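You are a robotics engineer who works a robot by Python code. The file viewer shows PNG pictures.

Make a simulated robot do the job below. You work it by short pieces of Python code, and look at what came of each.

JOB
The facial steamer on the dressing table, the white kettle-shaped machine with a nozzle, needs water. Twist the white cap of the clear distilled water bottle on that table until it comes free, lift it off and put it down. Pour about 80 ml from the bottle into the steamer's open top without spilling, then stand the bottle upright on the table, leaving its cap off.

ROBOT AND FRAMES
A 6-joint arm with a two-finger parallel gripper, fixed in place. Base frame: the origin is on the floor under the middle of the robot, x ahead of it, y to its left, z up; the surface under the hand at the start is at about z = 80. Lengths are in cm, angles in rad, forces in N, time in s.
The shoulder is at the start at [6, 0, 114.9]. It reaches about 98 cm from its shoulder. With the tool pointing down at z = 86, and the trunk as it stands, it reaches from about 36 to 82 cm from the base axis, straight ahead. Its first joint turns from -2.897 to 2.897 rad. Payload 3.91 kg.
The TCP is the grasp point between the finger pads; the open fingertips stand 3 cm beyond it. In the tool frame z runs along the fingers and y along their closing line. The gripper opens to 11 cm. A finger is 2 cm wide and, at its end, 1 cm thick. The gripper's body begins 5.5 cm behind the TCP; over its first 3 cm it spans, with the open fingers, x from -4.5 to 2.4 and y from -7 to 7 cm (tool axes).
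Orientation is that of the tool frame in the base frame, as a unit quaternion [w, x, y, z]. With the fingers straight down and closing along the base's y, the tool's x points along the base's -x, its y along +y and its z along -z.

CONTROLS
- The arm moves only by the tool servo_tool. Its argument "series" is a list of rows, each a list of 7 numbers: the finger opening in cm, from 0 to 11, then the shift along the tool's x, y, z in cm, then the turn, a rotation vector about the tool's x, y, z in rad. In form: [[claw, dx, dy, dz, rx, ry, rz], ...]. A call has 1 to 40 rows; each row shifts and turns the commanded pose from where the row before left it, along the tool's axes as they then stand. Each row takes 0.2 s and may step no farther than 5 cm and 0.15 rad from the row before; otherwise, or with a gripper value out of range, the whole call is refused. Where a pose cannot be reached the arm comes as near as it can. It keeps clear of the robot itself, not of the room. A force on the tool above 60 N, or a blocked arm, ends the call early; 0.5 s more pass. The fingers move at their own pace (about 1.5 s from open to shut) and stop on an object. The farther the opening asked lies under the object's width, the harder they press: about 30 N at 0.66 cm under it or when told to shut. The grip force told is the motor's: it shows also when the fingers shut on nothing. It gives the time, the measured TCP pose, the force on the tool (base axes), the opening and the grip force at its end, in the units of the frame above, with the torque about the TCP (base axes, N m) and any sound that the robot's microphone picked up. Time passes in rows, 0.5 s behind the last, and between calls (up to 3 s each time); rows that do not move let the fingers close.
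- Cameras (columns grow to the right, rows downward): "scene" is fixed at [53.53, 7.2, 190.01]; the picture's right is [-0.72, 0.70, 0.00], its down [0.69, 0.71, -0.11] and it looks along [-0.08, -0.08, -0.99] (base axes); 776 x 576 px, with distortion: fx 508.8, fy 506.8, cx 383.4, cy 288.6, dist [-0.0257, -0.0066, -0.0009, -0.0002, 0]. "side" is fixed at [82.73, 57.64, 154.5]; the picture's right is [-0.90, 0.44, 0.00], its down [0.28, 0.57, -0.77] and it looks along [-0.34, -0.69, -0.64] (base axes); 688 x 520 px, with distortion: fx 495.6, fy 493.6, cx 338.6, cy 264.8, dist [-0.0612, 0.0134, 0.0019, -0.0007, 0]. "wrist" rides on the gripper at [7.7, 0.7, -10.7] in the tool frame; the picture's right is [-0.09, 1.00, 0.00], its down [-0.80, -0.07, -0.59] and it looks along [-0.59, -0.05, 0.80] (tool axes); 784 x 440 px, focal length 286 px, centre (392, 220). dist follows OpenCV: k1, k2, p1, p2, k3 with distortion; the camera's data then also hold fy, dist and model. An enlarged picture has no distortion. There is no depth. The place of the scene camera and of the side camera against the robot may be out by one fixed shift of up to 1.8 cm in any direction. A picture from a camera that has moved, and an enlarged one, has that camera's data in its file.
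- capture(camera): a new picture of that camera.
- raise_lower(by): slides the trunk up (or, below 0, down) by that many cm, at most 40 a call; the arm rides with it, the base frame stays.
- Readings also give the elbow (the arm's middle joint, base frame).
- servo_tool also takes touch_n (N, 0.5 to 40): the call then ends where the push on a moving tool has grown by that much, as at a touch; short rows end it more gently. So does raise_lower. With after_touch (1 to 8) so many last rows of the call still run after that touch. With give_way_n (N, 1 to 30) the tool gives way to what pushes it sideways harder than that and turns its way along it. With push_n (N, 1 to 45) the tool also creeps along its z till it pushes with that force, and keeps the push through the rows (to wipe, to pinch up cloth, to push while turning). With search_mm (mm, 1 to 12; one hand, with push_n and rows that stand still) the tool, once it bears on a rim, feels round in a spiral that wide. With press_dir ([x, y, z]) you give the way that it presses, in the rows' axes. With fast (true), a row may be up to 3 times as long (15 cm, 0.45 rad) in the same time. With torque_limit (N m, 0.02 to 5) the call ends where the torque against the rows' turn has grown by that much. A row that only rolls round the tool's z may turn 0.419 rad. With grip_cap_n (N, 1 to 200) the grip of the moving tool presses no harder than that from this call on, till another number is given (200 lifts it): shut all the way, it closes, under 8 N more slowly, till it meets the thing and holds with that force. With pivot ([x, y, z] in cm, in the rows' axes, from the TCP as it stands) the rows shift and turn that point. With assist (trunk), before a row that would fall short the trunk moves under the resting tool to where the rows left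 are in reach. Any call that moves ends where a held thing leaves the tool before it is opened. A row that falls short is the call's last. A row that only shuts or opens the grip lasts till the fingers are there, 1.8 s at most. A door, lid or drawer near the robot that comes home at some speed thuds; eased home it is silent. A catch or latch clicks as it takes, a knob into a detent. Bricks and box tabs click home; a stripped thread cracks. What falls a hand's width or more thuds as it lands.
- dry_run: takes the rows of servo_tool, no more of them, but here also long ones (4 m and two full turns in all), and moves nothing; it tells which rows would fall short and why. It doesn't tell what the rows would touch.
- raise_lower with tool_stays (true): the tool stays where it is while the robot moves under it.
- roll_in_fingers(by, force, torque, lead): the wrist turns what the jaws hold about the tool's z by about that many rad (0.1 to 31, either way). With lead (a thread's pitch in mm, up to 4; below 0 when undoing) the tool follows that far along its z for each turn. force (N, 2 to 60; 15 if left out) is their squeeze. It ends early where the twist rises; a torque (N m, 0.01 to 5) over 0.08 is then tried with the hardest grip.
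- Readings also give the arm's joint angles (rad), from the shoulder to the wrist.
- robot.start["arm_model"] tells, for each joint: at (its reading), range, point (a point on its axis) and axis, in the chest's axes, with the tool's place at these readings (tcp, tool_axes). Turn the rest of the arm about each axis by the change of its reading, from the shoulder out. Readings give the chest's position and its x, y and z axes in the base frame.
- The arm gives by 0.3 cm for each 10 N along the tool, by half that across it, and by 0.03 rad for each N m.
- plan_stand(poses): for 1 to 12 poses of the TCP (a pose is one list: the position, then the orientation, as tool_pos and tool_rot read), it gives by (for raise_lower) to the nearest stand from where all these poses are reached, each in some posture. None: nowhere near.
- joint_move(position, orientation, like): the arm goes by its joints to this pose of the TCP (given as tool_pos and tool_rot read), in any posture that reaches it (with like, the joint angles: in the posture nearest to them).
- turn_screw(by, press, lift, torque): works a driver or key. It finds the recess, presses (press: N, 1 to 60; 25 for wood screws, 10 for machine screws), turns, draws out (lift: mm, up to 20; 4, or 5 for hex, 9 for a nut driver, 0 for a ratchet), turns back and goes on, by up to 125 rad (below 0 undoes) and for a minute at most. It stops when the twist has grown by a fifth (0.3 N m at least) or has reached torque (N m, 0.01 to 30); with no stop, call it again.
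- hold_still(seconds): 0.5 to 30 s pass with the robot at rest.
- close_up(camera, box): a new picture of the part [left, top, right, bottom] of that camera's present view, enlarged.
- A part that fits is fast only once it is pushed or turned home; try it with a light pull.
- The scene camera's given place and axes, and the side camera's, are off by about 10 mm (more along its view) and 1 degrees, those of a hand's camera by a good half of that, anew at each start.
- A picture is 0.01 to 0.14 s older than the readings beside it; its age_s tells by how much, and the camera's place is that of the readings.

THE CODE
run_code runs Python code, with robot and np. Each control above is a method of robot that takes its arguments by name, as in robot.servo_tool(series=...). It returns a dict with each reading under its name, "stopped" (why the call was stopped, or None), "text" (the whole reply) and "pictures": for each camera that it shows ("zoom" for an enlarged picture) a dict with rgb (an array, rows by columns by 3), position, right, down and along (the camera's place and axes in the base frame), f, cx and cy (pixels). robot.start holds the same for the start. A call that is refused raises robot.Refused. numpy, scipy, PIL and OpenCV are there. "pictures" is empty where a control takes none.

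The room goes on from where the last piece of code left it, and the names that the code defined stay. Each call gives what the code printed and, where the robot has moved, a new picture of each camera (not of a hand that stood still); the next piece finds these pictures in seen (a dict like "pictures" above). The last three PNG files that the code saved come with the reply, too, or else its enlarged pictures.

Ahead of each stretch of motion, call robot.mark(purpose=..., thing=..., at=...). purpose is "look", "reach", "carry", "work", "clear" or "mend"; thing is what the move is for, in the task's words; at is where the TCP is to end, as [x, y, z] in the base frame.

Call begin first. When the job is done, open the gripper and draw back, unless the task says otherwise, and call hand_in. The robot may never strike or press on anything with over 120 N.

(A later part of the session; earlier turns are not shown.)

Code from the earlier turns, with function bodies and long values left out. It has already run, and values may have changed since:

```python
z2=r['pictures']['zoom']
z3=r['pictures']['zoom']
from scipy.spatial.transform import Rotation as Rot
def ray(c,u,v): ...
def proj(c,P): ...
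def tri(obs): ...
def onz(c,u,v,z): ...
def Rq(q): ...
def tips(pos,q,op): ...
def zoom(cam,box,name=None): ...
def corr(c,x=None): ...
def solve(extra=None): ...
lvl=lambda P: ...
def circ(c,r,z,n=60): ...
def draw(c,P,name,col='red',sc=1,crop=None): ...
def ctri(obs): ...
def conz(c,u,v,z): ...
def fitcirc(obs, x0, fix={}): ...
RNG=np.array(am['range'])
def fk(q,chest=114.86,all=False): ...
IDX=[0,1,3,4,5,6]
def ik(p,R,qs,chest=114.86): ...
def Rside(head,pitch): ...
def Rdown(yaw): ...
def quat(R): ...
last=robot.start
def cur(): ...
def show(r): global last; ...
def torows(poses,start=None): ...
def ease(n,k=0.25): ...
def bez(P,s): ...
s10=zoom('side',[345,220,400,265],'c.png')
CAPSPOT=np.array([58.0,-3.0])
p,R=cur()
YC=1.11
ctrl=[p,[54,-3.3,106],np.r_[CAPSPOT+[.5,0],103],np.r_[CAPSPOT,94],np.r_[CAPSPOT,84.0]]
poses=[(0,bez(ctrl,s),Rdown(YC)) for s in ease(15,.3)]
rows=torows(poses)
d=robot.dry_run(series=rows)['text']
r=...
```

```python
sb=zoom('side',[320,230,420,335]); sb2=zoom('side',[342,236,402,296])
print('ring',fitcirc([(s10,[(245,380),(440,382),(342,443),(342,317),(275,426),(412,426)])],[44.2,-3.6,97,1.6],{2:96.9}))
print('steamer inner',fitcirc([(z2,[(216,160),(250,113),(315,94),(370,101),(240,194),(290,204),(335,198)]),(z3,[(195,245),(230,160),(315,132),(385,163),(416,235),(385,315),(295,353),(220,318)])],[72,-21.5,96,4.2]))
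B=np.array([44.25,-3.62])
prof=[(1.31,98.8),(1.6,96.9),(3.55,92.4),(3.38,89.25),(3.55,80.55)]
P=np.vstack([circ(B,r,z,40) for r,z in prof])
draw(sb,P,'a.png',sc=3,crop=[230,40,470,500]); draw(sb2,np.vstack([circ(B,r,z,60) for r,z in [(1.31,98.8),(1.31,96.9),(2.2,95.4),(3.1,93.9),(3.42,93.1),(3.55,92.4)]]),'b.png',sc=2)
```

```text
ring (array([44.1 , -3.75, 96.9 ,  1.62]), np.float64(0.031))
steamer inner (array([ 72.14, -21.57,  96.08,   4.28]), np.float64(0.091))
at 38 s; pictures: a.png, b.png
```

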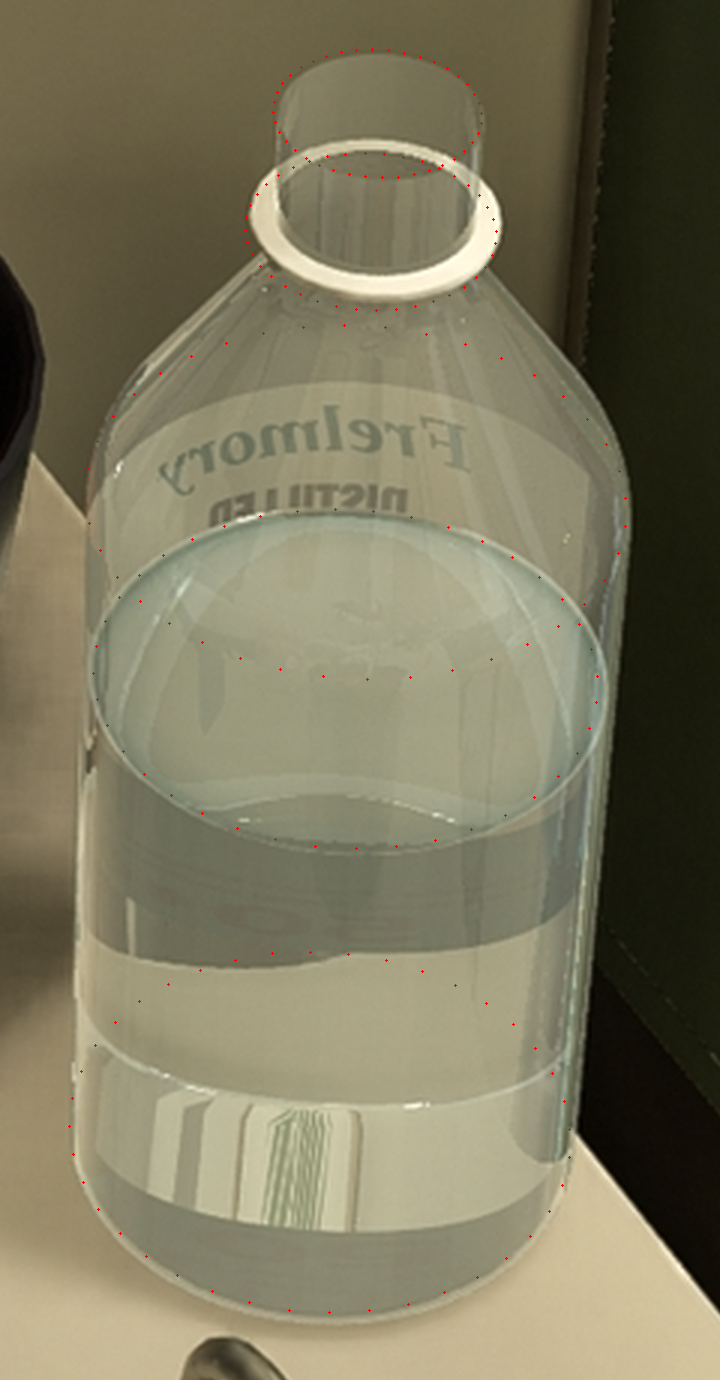

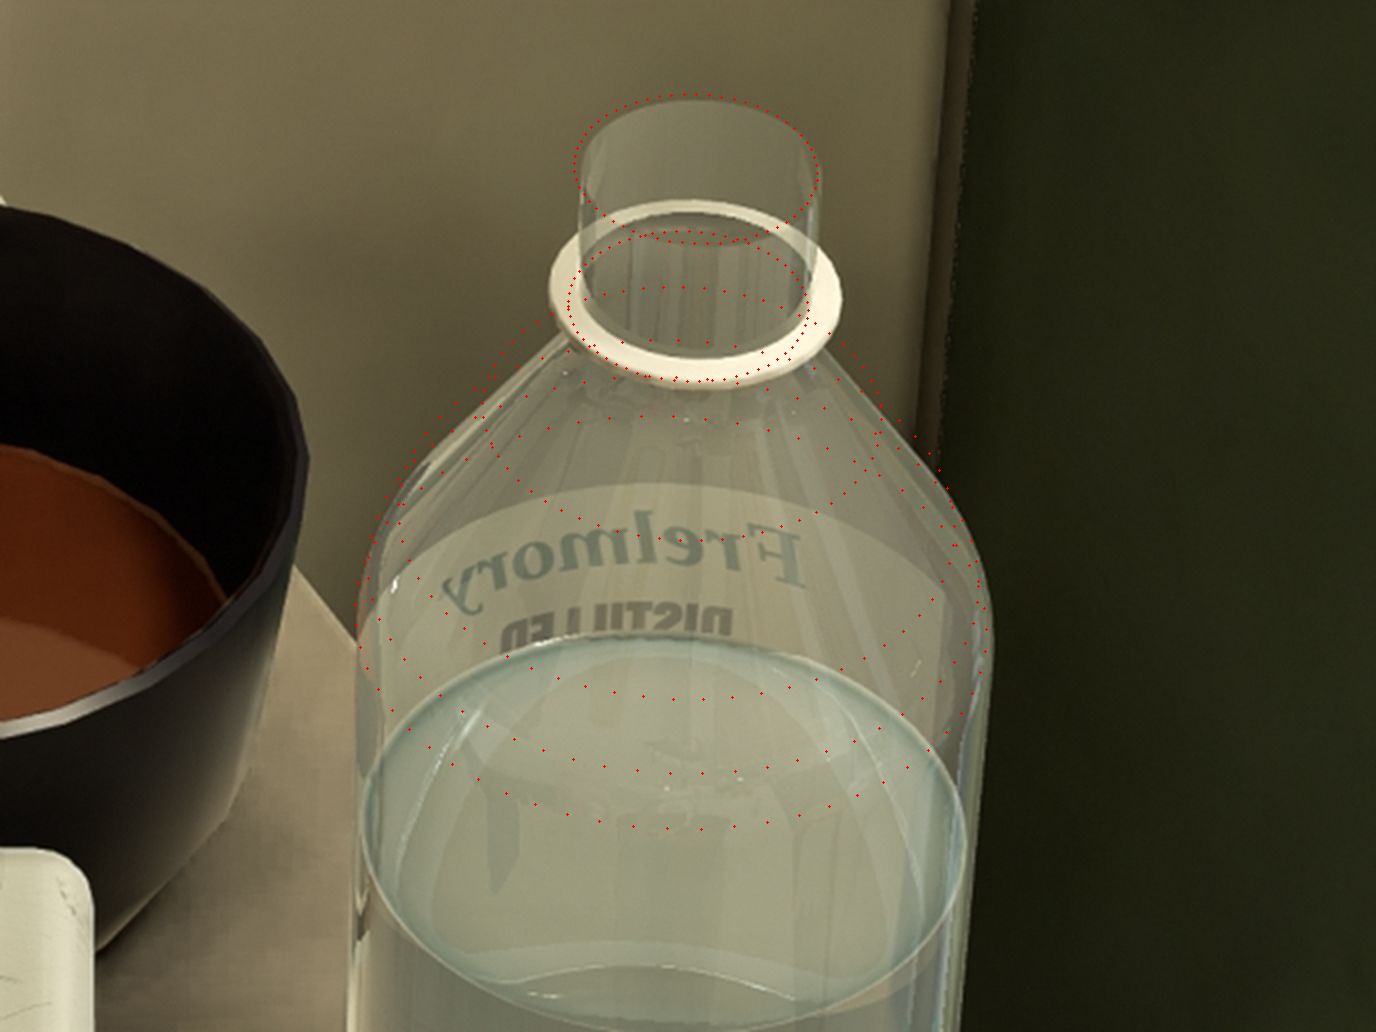

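```python
B=np.array([44.22,-3.57]); ZT=80.05
PZ=np.array([80.05,80.55,92.4,93.1,93.9,95.4,96.7,98.8])-ZT; PR=np.array([3.2,3.55,3.55,3.4,2.95,2.02,1.3,1.3]); HB=PZ[-1]
def vox(wall=0.16,floor=0.3,d=0.1):
    x,y,z=np.meshgrid(np.arange(-3.55,3.6,d),np.arange(-3.55,3.6,d),np.arange(floor+d/2,HB,d),indexing='ij')
    m=np.hypot(x,y)<np.interp(z,PZ,PR)-wall; return np.c_[x[m],y[m],z[m]],d**3
V,dv=vox(); V0=(V[:,2]<89.25-ZT).sum()*dv; print('cap',len(V)*dv,'V0',V0)
def kept(t,head=0.,rl=1.14):
    t=np.radians(t); h=V[:,2]*np.cos(t)-V[:,0]*np.sin(t); return (h<HB*np.cos(t)-rl*np.sin(t)+head).sum()*dv
for t in range(66,92,2): print(t,round(kept(t)),round(kept(t,.2)))
ST=np.array([72.1,-21.55]); ZR=96.1
def sd_cyl(P,c,r,z1):
    a=np.hypot(P[:,0]-c[0],P[:,1]-c[1])-r; b=P[:,2]-z1; return np.hypot(np.maximum(a,0),np.maximum(b,0))+np.minimum(np.maximum(a,b),0)
def sd_box(P,lo,hi):
    q=np.maximum(np.array(lo)-P,P-np.array(hi)); return np.linalg.norm(np.maximum(q,0),axis=1)+np.minimum(q.max(1),0)
def sd_cap(P,a,b,r):
    a=np.array(a,float);b=np.array(b,float);t=np.clip((P-a)@(b-a)/((b-a)@(b-a)),0,1); return np.linalg.norm(P-a-t[:,None]*(b-a),axis=1)-r
OBS={'table':lambda P:sd_box(P,[40.5,-68,0],[100,100,ZT]),
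'bottle':lambda P:np.minimum(sd_cyl(P,B,3.55,93.5),np.minimum(sd_cyl(P,B,2.6,95.5),sd_cyl(P,B,1.7,98.8))),
'bowl':lambda P:sd_cyl(P,[48.1,-16.8],5.6,86.6),'pot':lambda P:np.minimum(sd_cyl(P,[51.9,10.8],4.9,87),sd_cap(P,[51.9,10.8,86],[51.9,10.8,87],5.1)),
'pink':lambda P:sd_cyl(P,[72.5,10.8],8.5,92),'brush':lambda P:np.minimum(sd_cap(P,[45,-29,86],[42.4,-26.6,95.4],1),sd_cyl(P,[45,-29],2.6,89)),
'steamer':lambda P:np.minimum(sd_cyl(P,ST,5.3,ZR),np.minimum(sd_cyl(P,ST,6.1,94.8),sd_cyl(P,ST,7.3,90))),
'nozzle':lambda P:np.minimum(sd_cap(P,[70.4,-11.2,101.8],[70.2,-10.1,102.8],2.9),sd_cap(P,[71,-15,91],[70.4,-11.2,101.8],2.2)),
'cleaner':lambda P:sd_box(P,[64.8,-55.5,80],[79,-37.3,91.6]),'shelf':lambda P:sd_box(P,[83.5,-70,114],[100,-9,140]),
'chest':lambda P:sd_box(P,[-20,-12,88],[19.5,23,99.5]),'col':lambda P:sd_cyl(P,[6,0],9,122)}
def boxpts(lo,hi,n=(3,5,3)): return np.stack(np.meshgrid(*[np.linspace(a,b,k) for a,b,k in zip(lo,hi,n)]),-1).reshape(-1,3)
def parts(g,p,R,q,held=None,chest=114.86):
    o={}
    o['fing']=(p+np.vstack([boxpts([-1,s*g/2,-5.5],[1,s*(g/2+1.6),3],(2,2,8)) for s in(-1,1)])@R.T,0)
    o['body']=(p+np.vstack([boxpts([-2.4,-7,-10.5],[2.4,7,-5.5],(4,9,4)),boxpts([-4.5,-2,-10.5],[0,2,-5.5])])@R.T,0)
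    o['cam']=(p+np.array([[8.5,.7,-11.7],[5,0,-13]])@R.T,2.8)
    o['wrist']=(p+np.array([[0,0,-14],[0,0,-17],[0,0,-20.5]])@R.T,5.5)
    J=fk(q,chest,True)[2]; o['fore']=(np.linspace(J[4],J[5],8),5.5)
    if held is not None: o['held']=(p+held@R.T,0)
    return o
def check(poses,held=None,skip=(),qs=None,verbose=True,chest=None):
    q=np.array(last['joint angles']) if qs is None else qs; chest=chest or last['chest position'][2]
    for i,(g,p,R) in enumerate(poses):
        q2,e=ik(p,R,q,chest); dq=np.abs(q2-q).max(); q=q2
        L=sorted((round(float(f(P).min()-r),1),a,b) for a,(P,r) in parts(g,p,R,q,held,chest).items() for b,f in OBS.items() if b not in skip)
        mg=np.minimum(q-RNG[:,0],RNG[:,1]-q)[IDX].min()
        if verbose: print(i,p.round(1),q[IDX].round(2),'dq%.2f mg%.2f'%(dq,mg),L[:2])
    return q
HG,PG,ZG=-52,12,87.6
RG=Rside(HG,PG); G=np.r_[B,ZG]-0.3*np.array([np.cos(np.radians(HG)),np.sin(np.radians(HG)),0])
from scipy.interpolate import CubicSpline,PchipInterpolator
p,R=cur(); h0=np.degrees(np.arctan2(R[1,0],R[0,0])); print(h0)
pre=G-8.5*RG[:,2]+[0,0,0.5]; print(pre)
K=np.array([[0,*p,h0,90,5],[4,p[0],p[1]+.3,88.5,h0,90,6],[9,56,1.5,96.5,-104,72,8],[15,49,7.5,98.5,-84,45,10],[20,41.5,7.5,94.5,-63,22,11],[25,*pre,HG,PG,11]])
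sp=PchipInterpolator(K[:,0],K[:,1:]); 
poses=[(min(11,k[5]),k[:3],Rside(k[3],k[4])) for k in sp(np.arange(1,26))]
qq=check(poses+[(11,G,RG)])
rows=torows(poses); print(np.linalg.norm(np.array(rows)[:,4:],axis=1).max()); print(robot.dry_run(series=rows)['text'])
```

```text
cap 525.8760000000001 V0 321.52400000000006
66 485 493
68 475 484
70 463 473
72 448 460
74 428 442
76 404 420
78 371 390
80 336 356
82 298 319
84 259 280
86 221 241
88 182 203
90 149 169
-116.40237958219504
[38.917  3.218 89.867]
0 [58.2 -3.  84.3] [ 0.06  0.89  1.82 -0.    0.43 -1.17] dq0.03 mg0.74 [(1.3, 'fing', 'table'), (3.2, 'body', 'bottle')]
1 [58.2 -2.9 85.7] [ 0.06  0.87  1.83 -0.    0.45 -1.17] dq0.03 mg0.73 [(2.6, 'fing', 'table'), (3.3, 'body', 'bottle')]
2 [58.2 -2.8 87.1] [ 0.05  0.84  1.84 -0.    0.47 -1.16] dq0.03 mg0.73 [(3.3, 'body', 'bottle'), (4.0, 'fing', 'table')]
3 [58.2 -2.7 88.5] [ 0.05  0.81  1.85 -0.    0.49 -1.16] dq0.03 mg0.72 [(3.3, 'body', 'bottle'), (5.1, 'body', 'nozzle')]
4 [58.  -2.3 90.2] [ 0.04  0.77  1.85 -0.04  0.53 -1.13] dq0.04 mg0.72 [(4.0, 'body', 'bottle'), (4.7, 'body', 'nozzle')]
5 [57.7 -1.6 92.1] [ 0.    0.74  1.85 -0.13  0.59 -1.06] dq0.09 mg0.71 [(4.9, 'body', 'bottle'), (4.9, 'fing', 'pot')]
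6 [57.2 -0.6 94. ] [-0.05  0.7   1.85 -0.23  0.66 -0.98] dq0.10 mg0.71 [(4.8, 'fing', 'bottle'), (4.8, 'fing', 'pot')]
7 [56.6  0.5 95.5] [-0.1   0.68  1.85 -0.33  0.73 -0.91] dq0.10 mg0.71 [(4.3, 'fing', 'bottle'), (4.9, 'fing', 'pot')]
8 [56.   1.5 96.5] [-0.15  0.67  1.86 -0.42  0.78 -0.86] dq0.09 mg0.70 [(4.0, 'fing', 'bottle'), (5.1, 'fing', 'pot')]
9 [55.2  2.6 97. ] [-0.2   0.66  1.87 -0.49  0.83 -0.8 ] dq0.08 mg0.69 [(3.8, 'fing', 'bottle'), (5.2, 'fing', 'pot')]
10 [54.2  3.9 97.5] [-0.26  0.65  1.89 -0.57  0.87 -0.74] dq0.08 mg0.67 [(4.0, 'fing', 'bottle'), (5.1, 'fing', 'pot')]
11 [53.   5.2 97.9] [-0.32  0.65  1.92 -0.64  0.91 -0.68] dq0.07 mg0.65 [(4.4, 'fing', 'bottle'), (5.3, 'fing', 'pot')]
12 [51.7  6.3 98.2] [-0.38  0.65  1.95 -0.72  0.96 -0.62] dq0.07 mg0.61 [(5.0, 'fing', 'bottle'), (5.8, 'fing', 'pot')]
13 [50.3  7.2 98.4] [-0.44  0.65  1.99 -0.79  1.   -0.56] dq0.08 mg0.58 [(5.1, 'fing', 'pot'), (5.3, 'fing', 'bottle')]
14 [49.   7.5 98.5] [-0.49  0.65  2.03 -0.87  1.03 -0.5 ] dq0.08 mg0.53 [(4.8, 'fing', 'pot'), (5.4, 'fing', 'bottle')]
15 [47.5  7.5 98.2] [-0.53  0.66  2.09 -0.97  1.05 -0.42] dq0.09 mg0.47 [(4.4, 'fing', 'pot'), (5.0, 'fing', 'bottle')]
16 [45.8  7.5 97.5] [-0.59  0.68  2.16 -1.07  1.08 -0.32] dq0.10 mg0.41 [(3.6, 'fing', 'pot'), (4.9, 'fing', 'bottle')]
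17 [44.1  7.5 96.5] [-0.65  0.73  2.22 -1.16  1.12 -0.21] dq0.11 mg0.35 [(2.7, 'fing', 'pot'), (4.7, 'fing', 'bottle')]
18 [42.6  7.5 95.5] [-0.7   0.78  2.27 -1.24  1.16 -0.1 ] dq0.11 mg0.30 [(2.0, 'fing', 'pot'), (4.8, 'fing', 'bottle')]
19 [41.5  7.5 94.5] [-0.74  0.83  2.3  -1.3   1.19 -0.01] dq0.09 mg0.27 [(1.5, 'fing', 'pot'), (5.0, 'fing', 'bottle')]
20 [40.7  7.3 93.6] [-0.76  0.88  2.32 -1.35  1.22  0.06] dq0.07 mg0.24 [(1.3, 'fing', 'pot'), (5.0, 'fing', 'bottle')]
21 [40.   6.6 92.7] [-0.78  0.93  2.35 -1.4   1.25  0.14] dq0.08 mg0.22 [(1.4, 'fing', 'pot'), (4.5, 'fore', 'chest')]
22 [39.5  5.7 91.8] [-0.78  0.98  2.37 -1.45  1.28  0.22] dq0.08 mg0.19 [(1.7, 'fing', 'pot'), (3.2, 'fore', 'chest')]
23 [39.1  4.5 90.8] [-0.77  1.04  2.39 -1.51  1.32  0.29] dq0.07 mg0.17 [(2.2, 'fing', 'pot'), (2.2, 'fore', 'chest')]
24 [38.9  3.2 89.9] [-0.75  1.09  2.41 -1.57  1.35  0.36] dq0.06 mg0.16 [(1.6, 'fore', 'chest'), (1.6, 'wrist', 'chest')]
25 [44.  -3.3 87.6] [-0.45  1.15  2.35 -1.84  1.45  0.35] dq0.29 mg0.21 [(1.6, 'body', 'bottle'), (2.0, 'fing', 'bottle')]
0.12063557851349628
every row is in reach
at 38 s; pictures: scene, wrist, side
```

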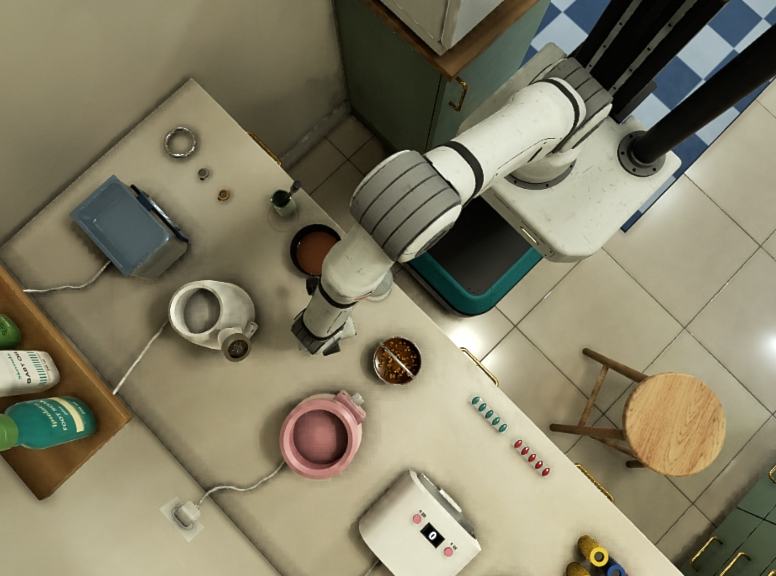

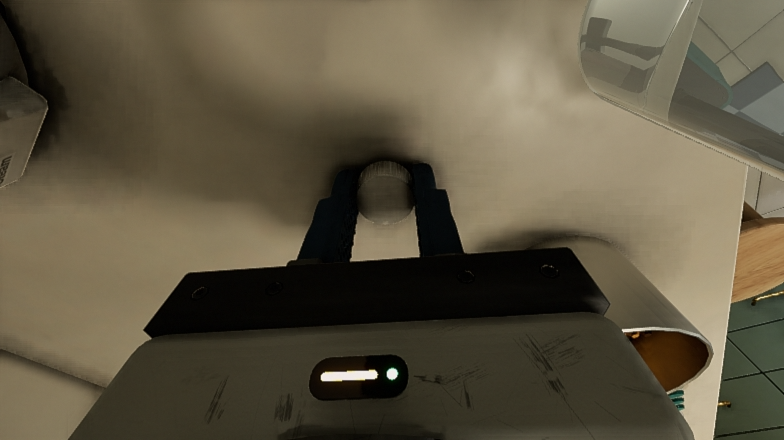

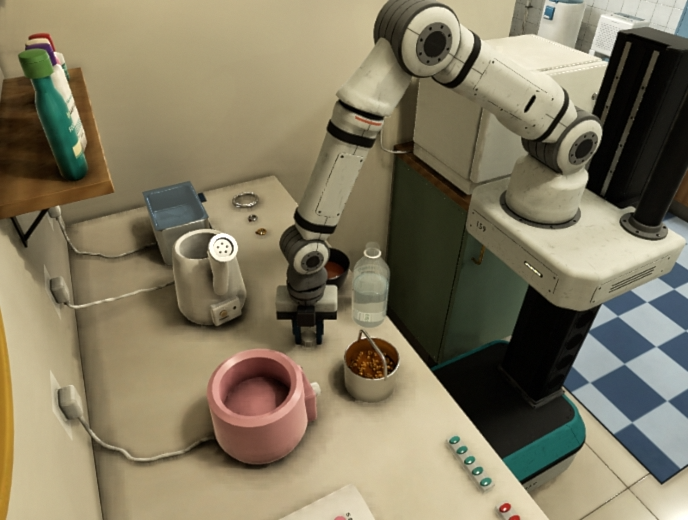

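```python
HG,PG,ZG=-58,12,87.6
RG=Rside(HG,PG); G=np.r_[B,ZG]-0.3*np.array([np.cos(np.radians(HG)),np.sin(np.radians(HG)),0])
pre=G-6.5*RG[:,2]+[0,0,1.2]; print(pre)
K=np.array([[0,*p,h0,90,5],[3,p[0],p[1]+.3,88.0,h0,90,5],[8,56.3,1.5,96.5,-106,72,6.5],[14,49,7.0,99,-88,45,9],[19,42.3,6,95,-68,22,10.6],[23,*pre,HG,PG,10.6]])
sp=PchipInterpolator(K[:,0],K[:,1:]); 
app=[(min(11,k[5]),k[:3],Rside(k[3],k[4])) for k in sp(np.arange(1,24))]
qg=check(app+[(10.6,(G+pre)/2,RG),(10.6,G,RG)])
rows=torows(app); print(np.linalg.norm(np.array(rows)[:,4:],axis=1).max()); print(robot.dry_run(series=rows)['text'])
# bottle frame: origin at bottom centre, z up, x = tool heading
def RB(h): return Rot.from_euler('z',h,degrees=True).as_matrix()
def setgrasp(G,RG,Bpos,h):
    global R_tb,p_tb,held
    R_tb=RG.T@RB(h); p_tb=RG.T@(Bpos-G)
    zs=np.r_[0,.5,np.arange(2,12.4,1.5),12.35,13.05,13.85,14.6,15.35,16,16.65,HB]
    pb=np.vstack([circ([0,0],np.interp(z,PZ,PR),z,24) for z in zs]+[circ([0,0],1.62,17,24)]); held=p_tb+pb@R_tb.T
setgrasp(G,RG,np.r_[B,ZT],HG)
LIP=np.array([0,1.25,HB])
def bpose(lip,h,t):
    Rb=RB(h)@Rot.from_euler('x',-t,degrees=True).as_matrix(); pb=np.array(lip)-Rb@LIP
    Rt=Rb@R_tb.T; return (0,pb-Rt@p_tb,Rt)
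for HP in(-42,-50):
    u=np.array([np.cos(np.radians(HP+90)),np.sin(np.radians(HP+90)),0])
    L=lambda back,z:np.r_[ST,z]-back*u
    check([bpose(L(14,108),HP,0),bpose(L(8,107),HP,30),bpose(L(3.5,104),HP,55),bpose(L(1.6,101),HP,72),bpose(L(1.2,99.8),HP,80),bpose(L(1.2,99.5),HP,86)],held,('bottle',),qg)
```

```text
[40.692  2.076 90.151]
0 [58.2 -2.9 84.7] [ 0.06  0.89  1.82 -0.    0.43 -1.17] dq0.04 mg0.74 [(1.6, 'fing', 'table'), (3.2, 'body', 'bottle')]
1 [58.2 -2.8 86.3] [ 0.05  0.85  1.83 -0.    0.46 -1.16] dq0.04 mg0.73 [(3.3, 'body', 'bottle'), (3.3, 'fing', 'table')]
2 [58.2 -2.7 88. ] [ 0.05  0.82  1.84 -0.    0.48 -1.16] dq0.04 mg0.72 [(3.3, 'body', 'bottle'), (5.0, 'fing', 'table')]
3 [58.1 -2.3 89.8] [ 0.04  0.78  1.85 -0.04  0.52 -1.12] dq0.04 mg0.72 [(3.9, 'body', 'bottle'), (4.8, 'body', 'nozzle')]
4 [57.8 -1.5 91.9] [ 0.    0.74  1.85 -0.13  0.59 -1.05] dq0.09 mg0.72 [(4.9, 'body', 'bottle'), (5.0, 'body', 'nozzle')]
5 [57.4 -0.5 93.8] [-0.05  0.71  1.84 -0.23  0.66 -0.97] dq0.10 mg0.72 [(4.9, 'fing', 'pot'), (5.5, 'fing', 'bottle')]
6 [56.9  0.5 95.4] [-0.1   0.69  1.84 -0.32  0.74 -0.89] dq0.09 mg0.72 [(5.0, 'fing', 'pot'), (5.1, 'fing', 'bottle')]
7 [56.3  1.5 96.5] [-0.14  0.67  1.84 -0.4   0.8  -0.84] dq0.08 mg0.72 [(4.8, 'fing', 'bottle'), (5.1, 'fing', 'pot')]
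8 [55.5  2.5 97.2] [-0.19  0.67  1.85 -0.47  0.85 -0.79] dq0.07 mg0.71 [(4.6, 'fing', 'bottle'), (5.1, 'fing', 'pot')]
9 [54.5  3.7 97.8] [-0.25  0.66  1.87 -0.55  0.9  -0.73] dq0.07 mg0.69 [(4.6, 'fing', 'bottle'), (5.2, 'fing', 'pot')]
10 [53.2  4.9 98.3] [-0.31  0.65  1.9  -0.61  0.94 -0.67] dq0.07 mg0.67 [(4.8, 'fing', 'bottle'), (5.4, 'fing', 'pot')]
11 [51.8  6.  98.7] [-0.37  0.65  1.93 -0.68  0.99 -0.62] dq0.07 mg0.63 [(5.2, 'fing', 'bottle'), (6.0, 'fing', 'pot')]
12 [50.3  6.7 98.9] [-0.42  0.64  1.97 -0.75  1.03 -0.56] dq0.07 mg0.60 [(5.4, 'fing', 'bottle'), (5.7, 'fing', 'pot')]
13 [49.  7. 99.] [-0.47  0.65  2.01 -0.83  1.06 -0.5 ] dq0.07 mg0.55 [(5.4, 'fing', 'bottle'), (5.5, 'fing', 'pot')]
14 [47.6  7.  98.7] [-0.51  0.66  2.07 -0.91  1.09 -0.43] dq0.09 mg0.50 [(5.0, 'fing', 'bottle'), (5.2, 'fing', 'pot')]
15 [46.   6.8 98.1] [-0.56  0.68  2.13 -1.01  1.11 -0.35] dq0.09 mg0.44 [(4.7, 'fing', 'bottle'), (4.7, 'fing', 'pot')]
16 [44.5  6.6 97.1] [-0.61  0.72  2.19 -1.1   1.14 -0.25] dq0.10 mg0.38 [(3.9, 'fing', 'pot'), (4.6, 'fing', 'bottle')]
17 [43.2  6.3 96. ] [-0.65  0.77  2.24 -1.18  1.17 -0.14] dq0.10 mg0.33 [(3.2, 'fing', 'pot'), (4.3, 'fing', 'bottle')]
18 [42.3  6.  95. ] [-0.68  0.82  2.27 -1.25  1.2  -0.05] dq0.09 mg0.30 [(2.6, 'fing', 'pot'), (4.0, 'fing', 'bottle')]
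19 [41.7  5.4 94. ] [-0.7   0.87  2.29 -1.32  1.23  0.03] dq0.08 mg0.27 [(2.3, 'fing', 'pot'), (3.6, 'fing', 'bottle')]
20 [41.2  4.5 92.8] [-0.7   0.93  2.32 -1.38  1.27  0.11] dq0.09 mg0.25 [(2.2, 'fing', 'pot'), (3.3, 'fing', 'bottle')]
21 [40.8  3.4 91.5] [-0.69  1.    2.34 -1.45  1.3   0.19] dq0.08 mg0.23 [(2.3, 'fing', 'pot'), (3.0, 'fing', 'bottle')]
22 [40.7  2.1 90.2] [-0.67  1.06  2.35 -1.52  1.34  0.27] dq0.08 mg0.22 [(2.5, 'fing', 'pot'), (2.8, 'fing', 'bottle')]
23 [42.4 -0.6 88.9] [-0.57  1.1   2.33 -1.62  1.37  0.29] dq0.10 mg0.24 [(1.8, 'fing', 'bottle'), (2.2, 'body', 'pot')]
24 [44.1 -3.3 87.6] [-0.46  1.13  2.3  -1.72  1.4   0.3 ] dq0.10 mg0.26 [(1.6, 'body', 'bottle'), (1.8, 'fing', 'bottle')]
0.11518889795027921
every row is in reach
0 [ 61.7 -32.7  96.8] [ 0.44  0.91  2.03 -2.83  1.16 -0.06] dq1.11 mg0.03 [(1.7, 'held', 'cleaner'), (3.4, 'wrist', 'brush')]
1 [ 62.1 -32.3  97.9] [ 0.39  0.9   2.01 -2.66  1.18 -0.64] dq0.58 mg0.21 [(1.9, 'held', 'cleaner'), (3.6, 'body', 'steamer')]
2 [ 62.9 -31.3  98.6] [ 0.33  0.92  1.97 -2.54  1.24 -1.11] dq0.47 mg0.33 [(2.2, 'body', 'steamer'), (3.0, 'held', 'cleaner')]
3 [ 63.4 -30.7  98.7] [ 0.31  0.95  1.94 -2.49  1.31 -1.41] dq0.30 mg0.37 [(1.5, 'held', 'steamer'), (2.7, 'body', 'steamer')]
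4 [ 63.5 -30.6  99.1] [ 0.3   0.96  1.94 -2.48  1.34 -1.55] dq0.14 mg0.38 [(1.3, 'held', 'steamer'), (3.0, 'cam', 'nozzle')]
5 [ 63.5 -30.6 100. ] [ 0.3   0.95  1.94 -2.48  1.35 -1.66] dq0.11 mg0.38 [(1.5, 'held', 'steamer'), (2.8, 'cam', 'nozzle')]
0 [ 60.2 -31.1  96.8] [ 0.36  0.9   2.05 -2.61  1.2  -0.1 ] dq0.88 mg0.26 [(3.9, 'held', 'cleaner'), (4.3, 'body', 'steamer')]
1 [ 60.7 -30.8  97.9] [ 0.31  0.9   2.02 -2.44  1.21 -0.68] dq0.59 mg0.43 [(3.6, 'body', 'steamer'), (4.2, 'held', 'cleaner')]
2 [ 61.6 -29.9  98.6] [ 0.26  0.92  1.97 -2.32  1.28 -1.15] dq0.47 mg0.54 [(2.2, 'body', 'steamer'), (3.2, 'held', 'steamer')]
3 [ 62.2 -29.4  98.7] [ 0.24  0.96  1.93 -2.28  1.34 -1.46] dq0.30 mg0.58 [(1.5, 'held', 'steamer'), (2.4, 'cam', 'nozzle')]
4 [ 62.4 -29.3  99.1] [ 0.24  0.96  1.92 -2.28  1.37 -1.6 ] dq0.14 mg0.59 [(1.3, 'held', 'steamer'), (1.7, 'cam', 'nozzle')]
5 [ 62.4 -29.3 100. ] [ 0.24  0.95  1.93 -2.28  1.38 -1.7 ] dq0.11 mg0.59 [(1.5, 'cam', 'nozzle'), (1.5, 'held', 'steamer')]
at 38 s; pictures: scene, wrist, side
```

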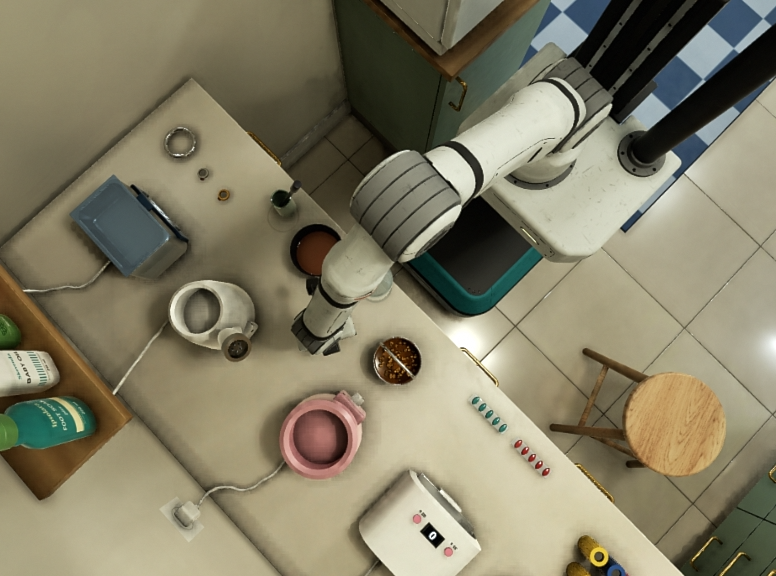

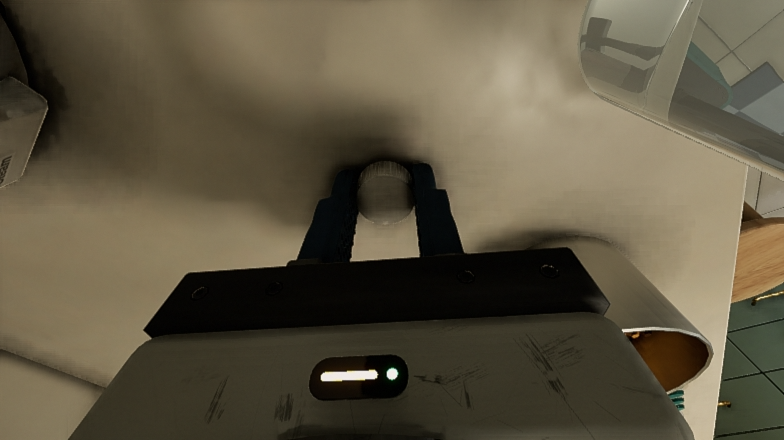

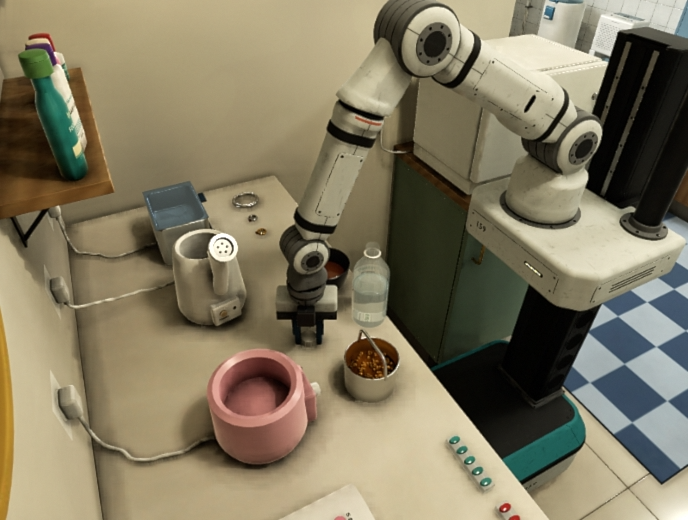

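```python
p,R=cur()
rows=torows(app)
robot.mark(purpose='clear',thing='white cap of the distilled water bottle',at=[float(a) for a in app[2][1]])
r=show(robot.servo_tool(series=[[5,0,0,0,0,0,0]]+rows[:3]))
robot.mark(purpose='reach',thing='distilled water bottle',at=[float(a) for a in G])
if r['stopped'] is None:
    r=show(robot.servo_tool(series=rows[3:]))
print(pre,quat(RG))
```

```text
{'stopped': None, 'clock': 39.8, 'tool_pos': [58.02, -2.56, 87.89], 'tool_rot': [0.001, -0.527, 0.85, -0.002], 'wrist_force': [-1.4, 0.0, 1.0], 'torque': [-0.03, 0.0, 0.02], 'opening': 5.04, 'gripper_force': 0.1, 'joint angles': [0.049, 0.812, 0.0, 1.852, -0.01, 0.475, -1.15], 'chest position': [-0.01, -0.08, 114.85]}
["joints allow a turn about the tool's z of: [4.189, -1.745]"]
{'stopped': None, 'clock': 44.3, 'tool_pos': [40.4, 2.04, 90.23], 'tool_rot': [0.303, 0.68, -0.378, 0.55], 'wrist_force': [0.6, 0.1, 0.5], 'torque': [-0.03, 0.03, 0.0], 'opening': 10.51, 'gripper_force': 0.1, 'joint angles': [-0.672, 1.056, 0.0, 2.354, -1.52, 1.335, 0.278], 'chest position': [-0.02, -0.09, 114.85]}
["joints allow a turn about the tool's z of: [2.618, -3.142]"]
[40.692  2.076 90.151] [np.float64(0.30510057979814803), np.float64(0.6797071732140599), np.float64(-0.3767678384499285), np.float64(0.5504160161168589)]
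at 44 s; pictures: scene, wrist, side
```

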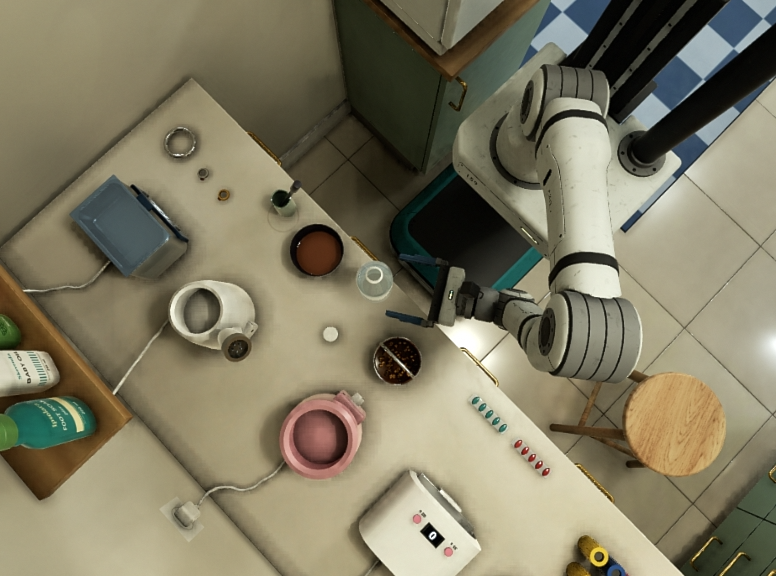

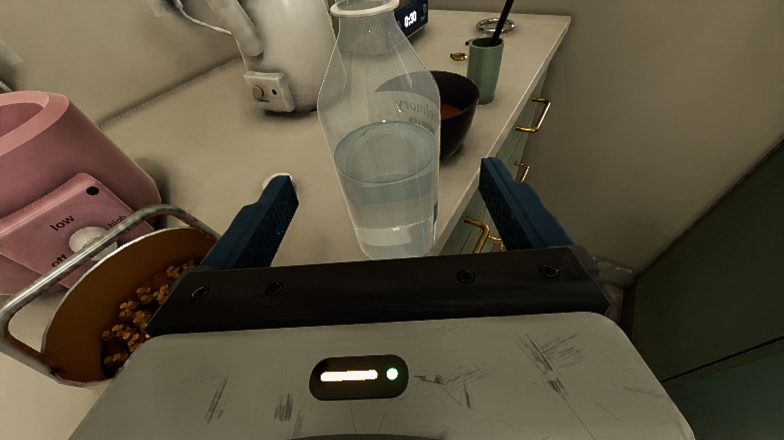

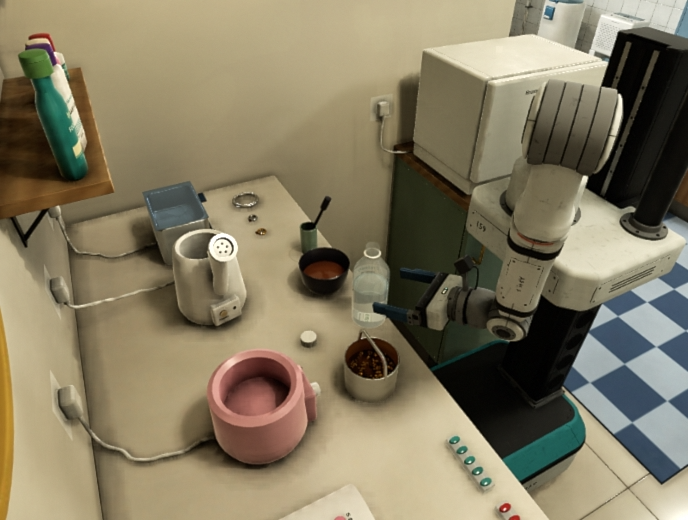

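```python
W2=seen['wrist'];W2['cam']='wrist'
T2=tips(last['tool_pos'],last['tool_rot'],last['opening'])
P=np.vstack([T2]+[circ(B,r,z+ZT,50) for r,z in zip(PR,PZ)]+[circ(B,3.39,89.25,50),circ(B,1.62,97.1,50)])
draw(W2,P,'a.png',sc=4,crop=[240,0,540,280])
zz=zoom('scene',[340,240,470,335]); draw(zz,P,'b.png',sc=2)
p,R=cur(); print(R.T@(W2['position']-p), fk(np.array(last['joint angles']),114.85)[0]+[-.02,-.09,0])
```

```text
[  7.84    0.638 -10.561] [40.488  1.926 90.253]
at 44 s; pictures: a.png, b.png
```

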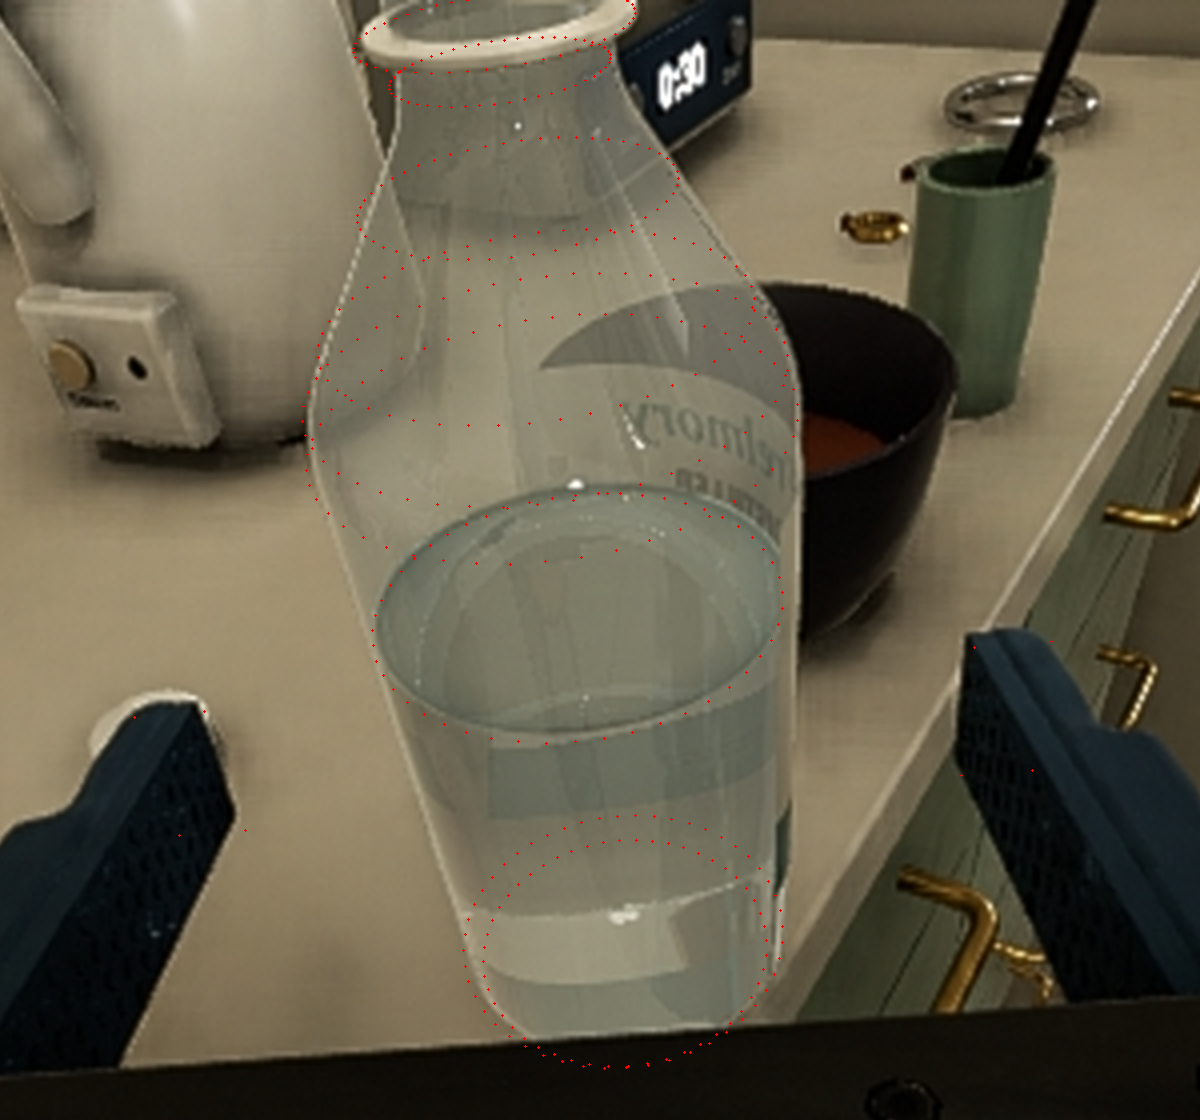

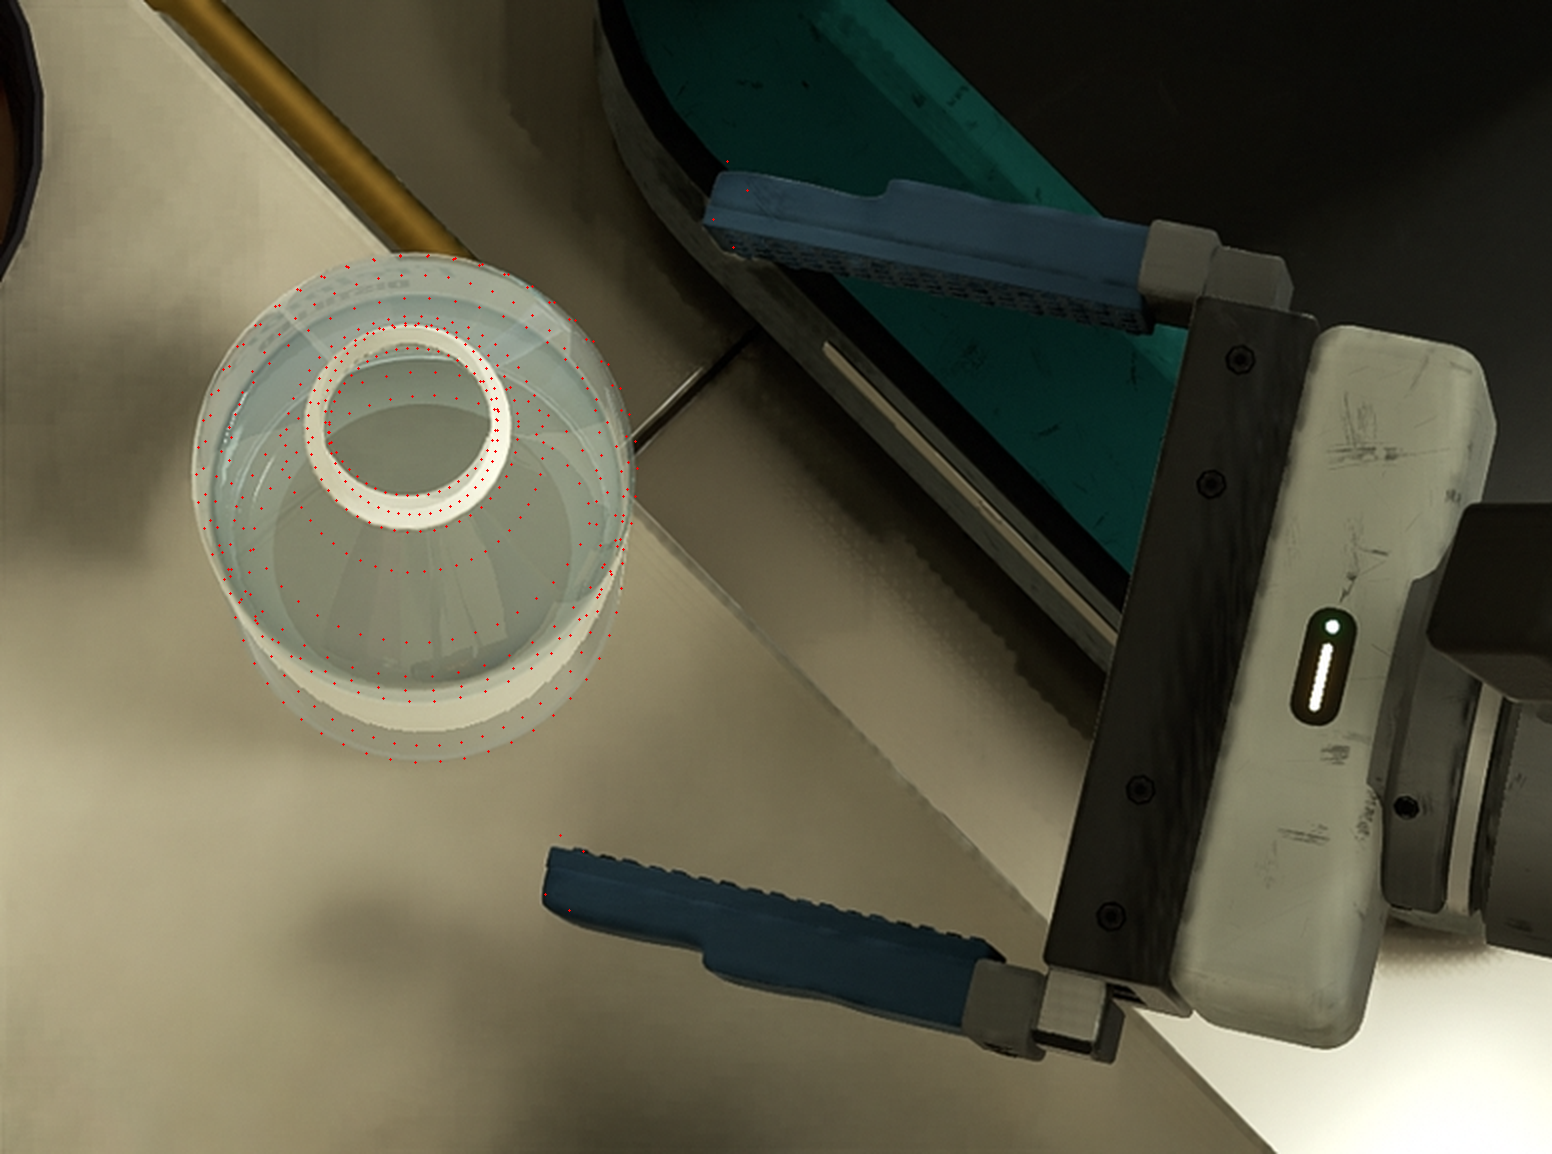

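```python
p0=np.array([40.53,1.98,90.28]); R0=cur()[1]
poses=[(10.6-1.0*s,p0+(G-p0)*s,RG) for s in ease(7,.35)]
rows=torows(poses,(p0,R0))
r=show(robot.servo_tool(series=rows+[[0,0,0,0,0,0,0]]*3,grip_cap_n=20))
print(G)
W3=robot.capture(camera='wrist')['pictures']['wrist'];W3['cam']='wrist'
P=np.vstack([circ(B,r_,z+ZT,50) for r_,z in zip(PR,PZ)]+[circ(B,3.39,89.25,50),circ(B,1.62,97.1,50)])
draw(W3,P,'a.png',sc=3,crop=[200,0,580,300])
zz=zoom('side',[320,230,420,335]); draw(zz,P,'b.png',sc=2)
```

```text
{'stopped': None, 'clock': 48.0, 'tool_pos': [44.22, -3.33, 87.5], 'tool_rot': [0.307, 0.678, -0.376, 0.551], 'wrist_force': [-0.5, -0.4, -0.2], 'torque': [0.02, -0.05, -0.02], 'opening': 7.06, 'gripper_force': 18.3, 'joint angles': [-0.463, 1.14, 0.0, 2.297, -1.719, 1.401, 0.295], 'chest position': [0.01, -0.09, 114.85]}
['mean force: [-0.53, -0.24, 0.98]', "joints allow a turn about the tool's z of: [2.618, -3.316]"]
[44.061 -3.316 87.6  ]
at 48 s; pictures: scene, wrist, side, a.png, b.png
```

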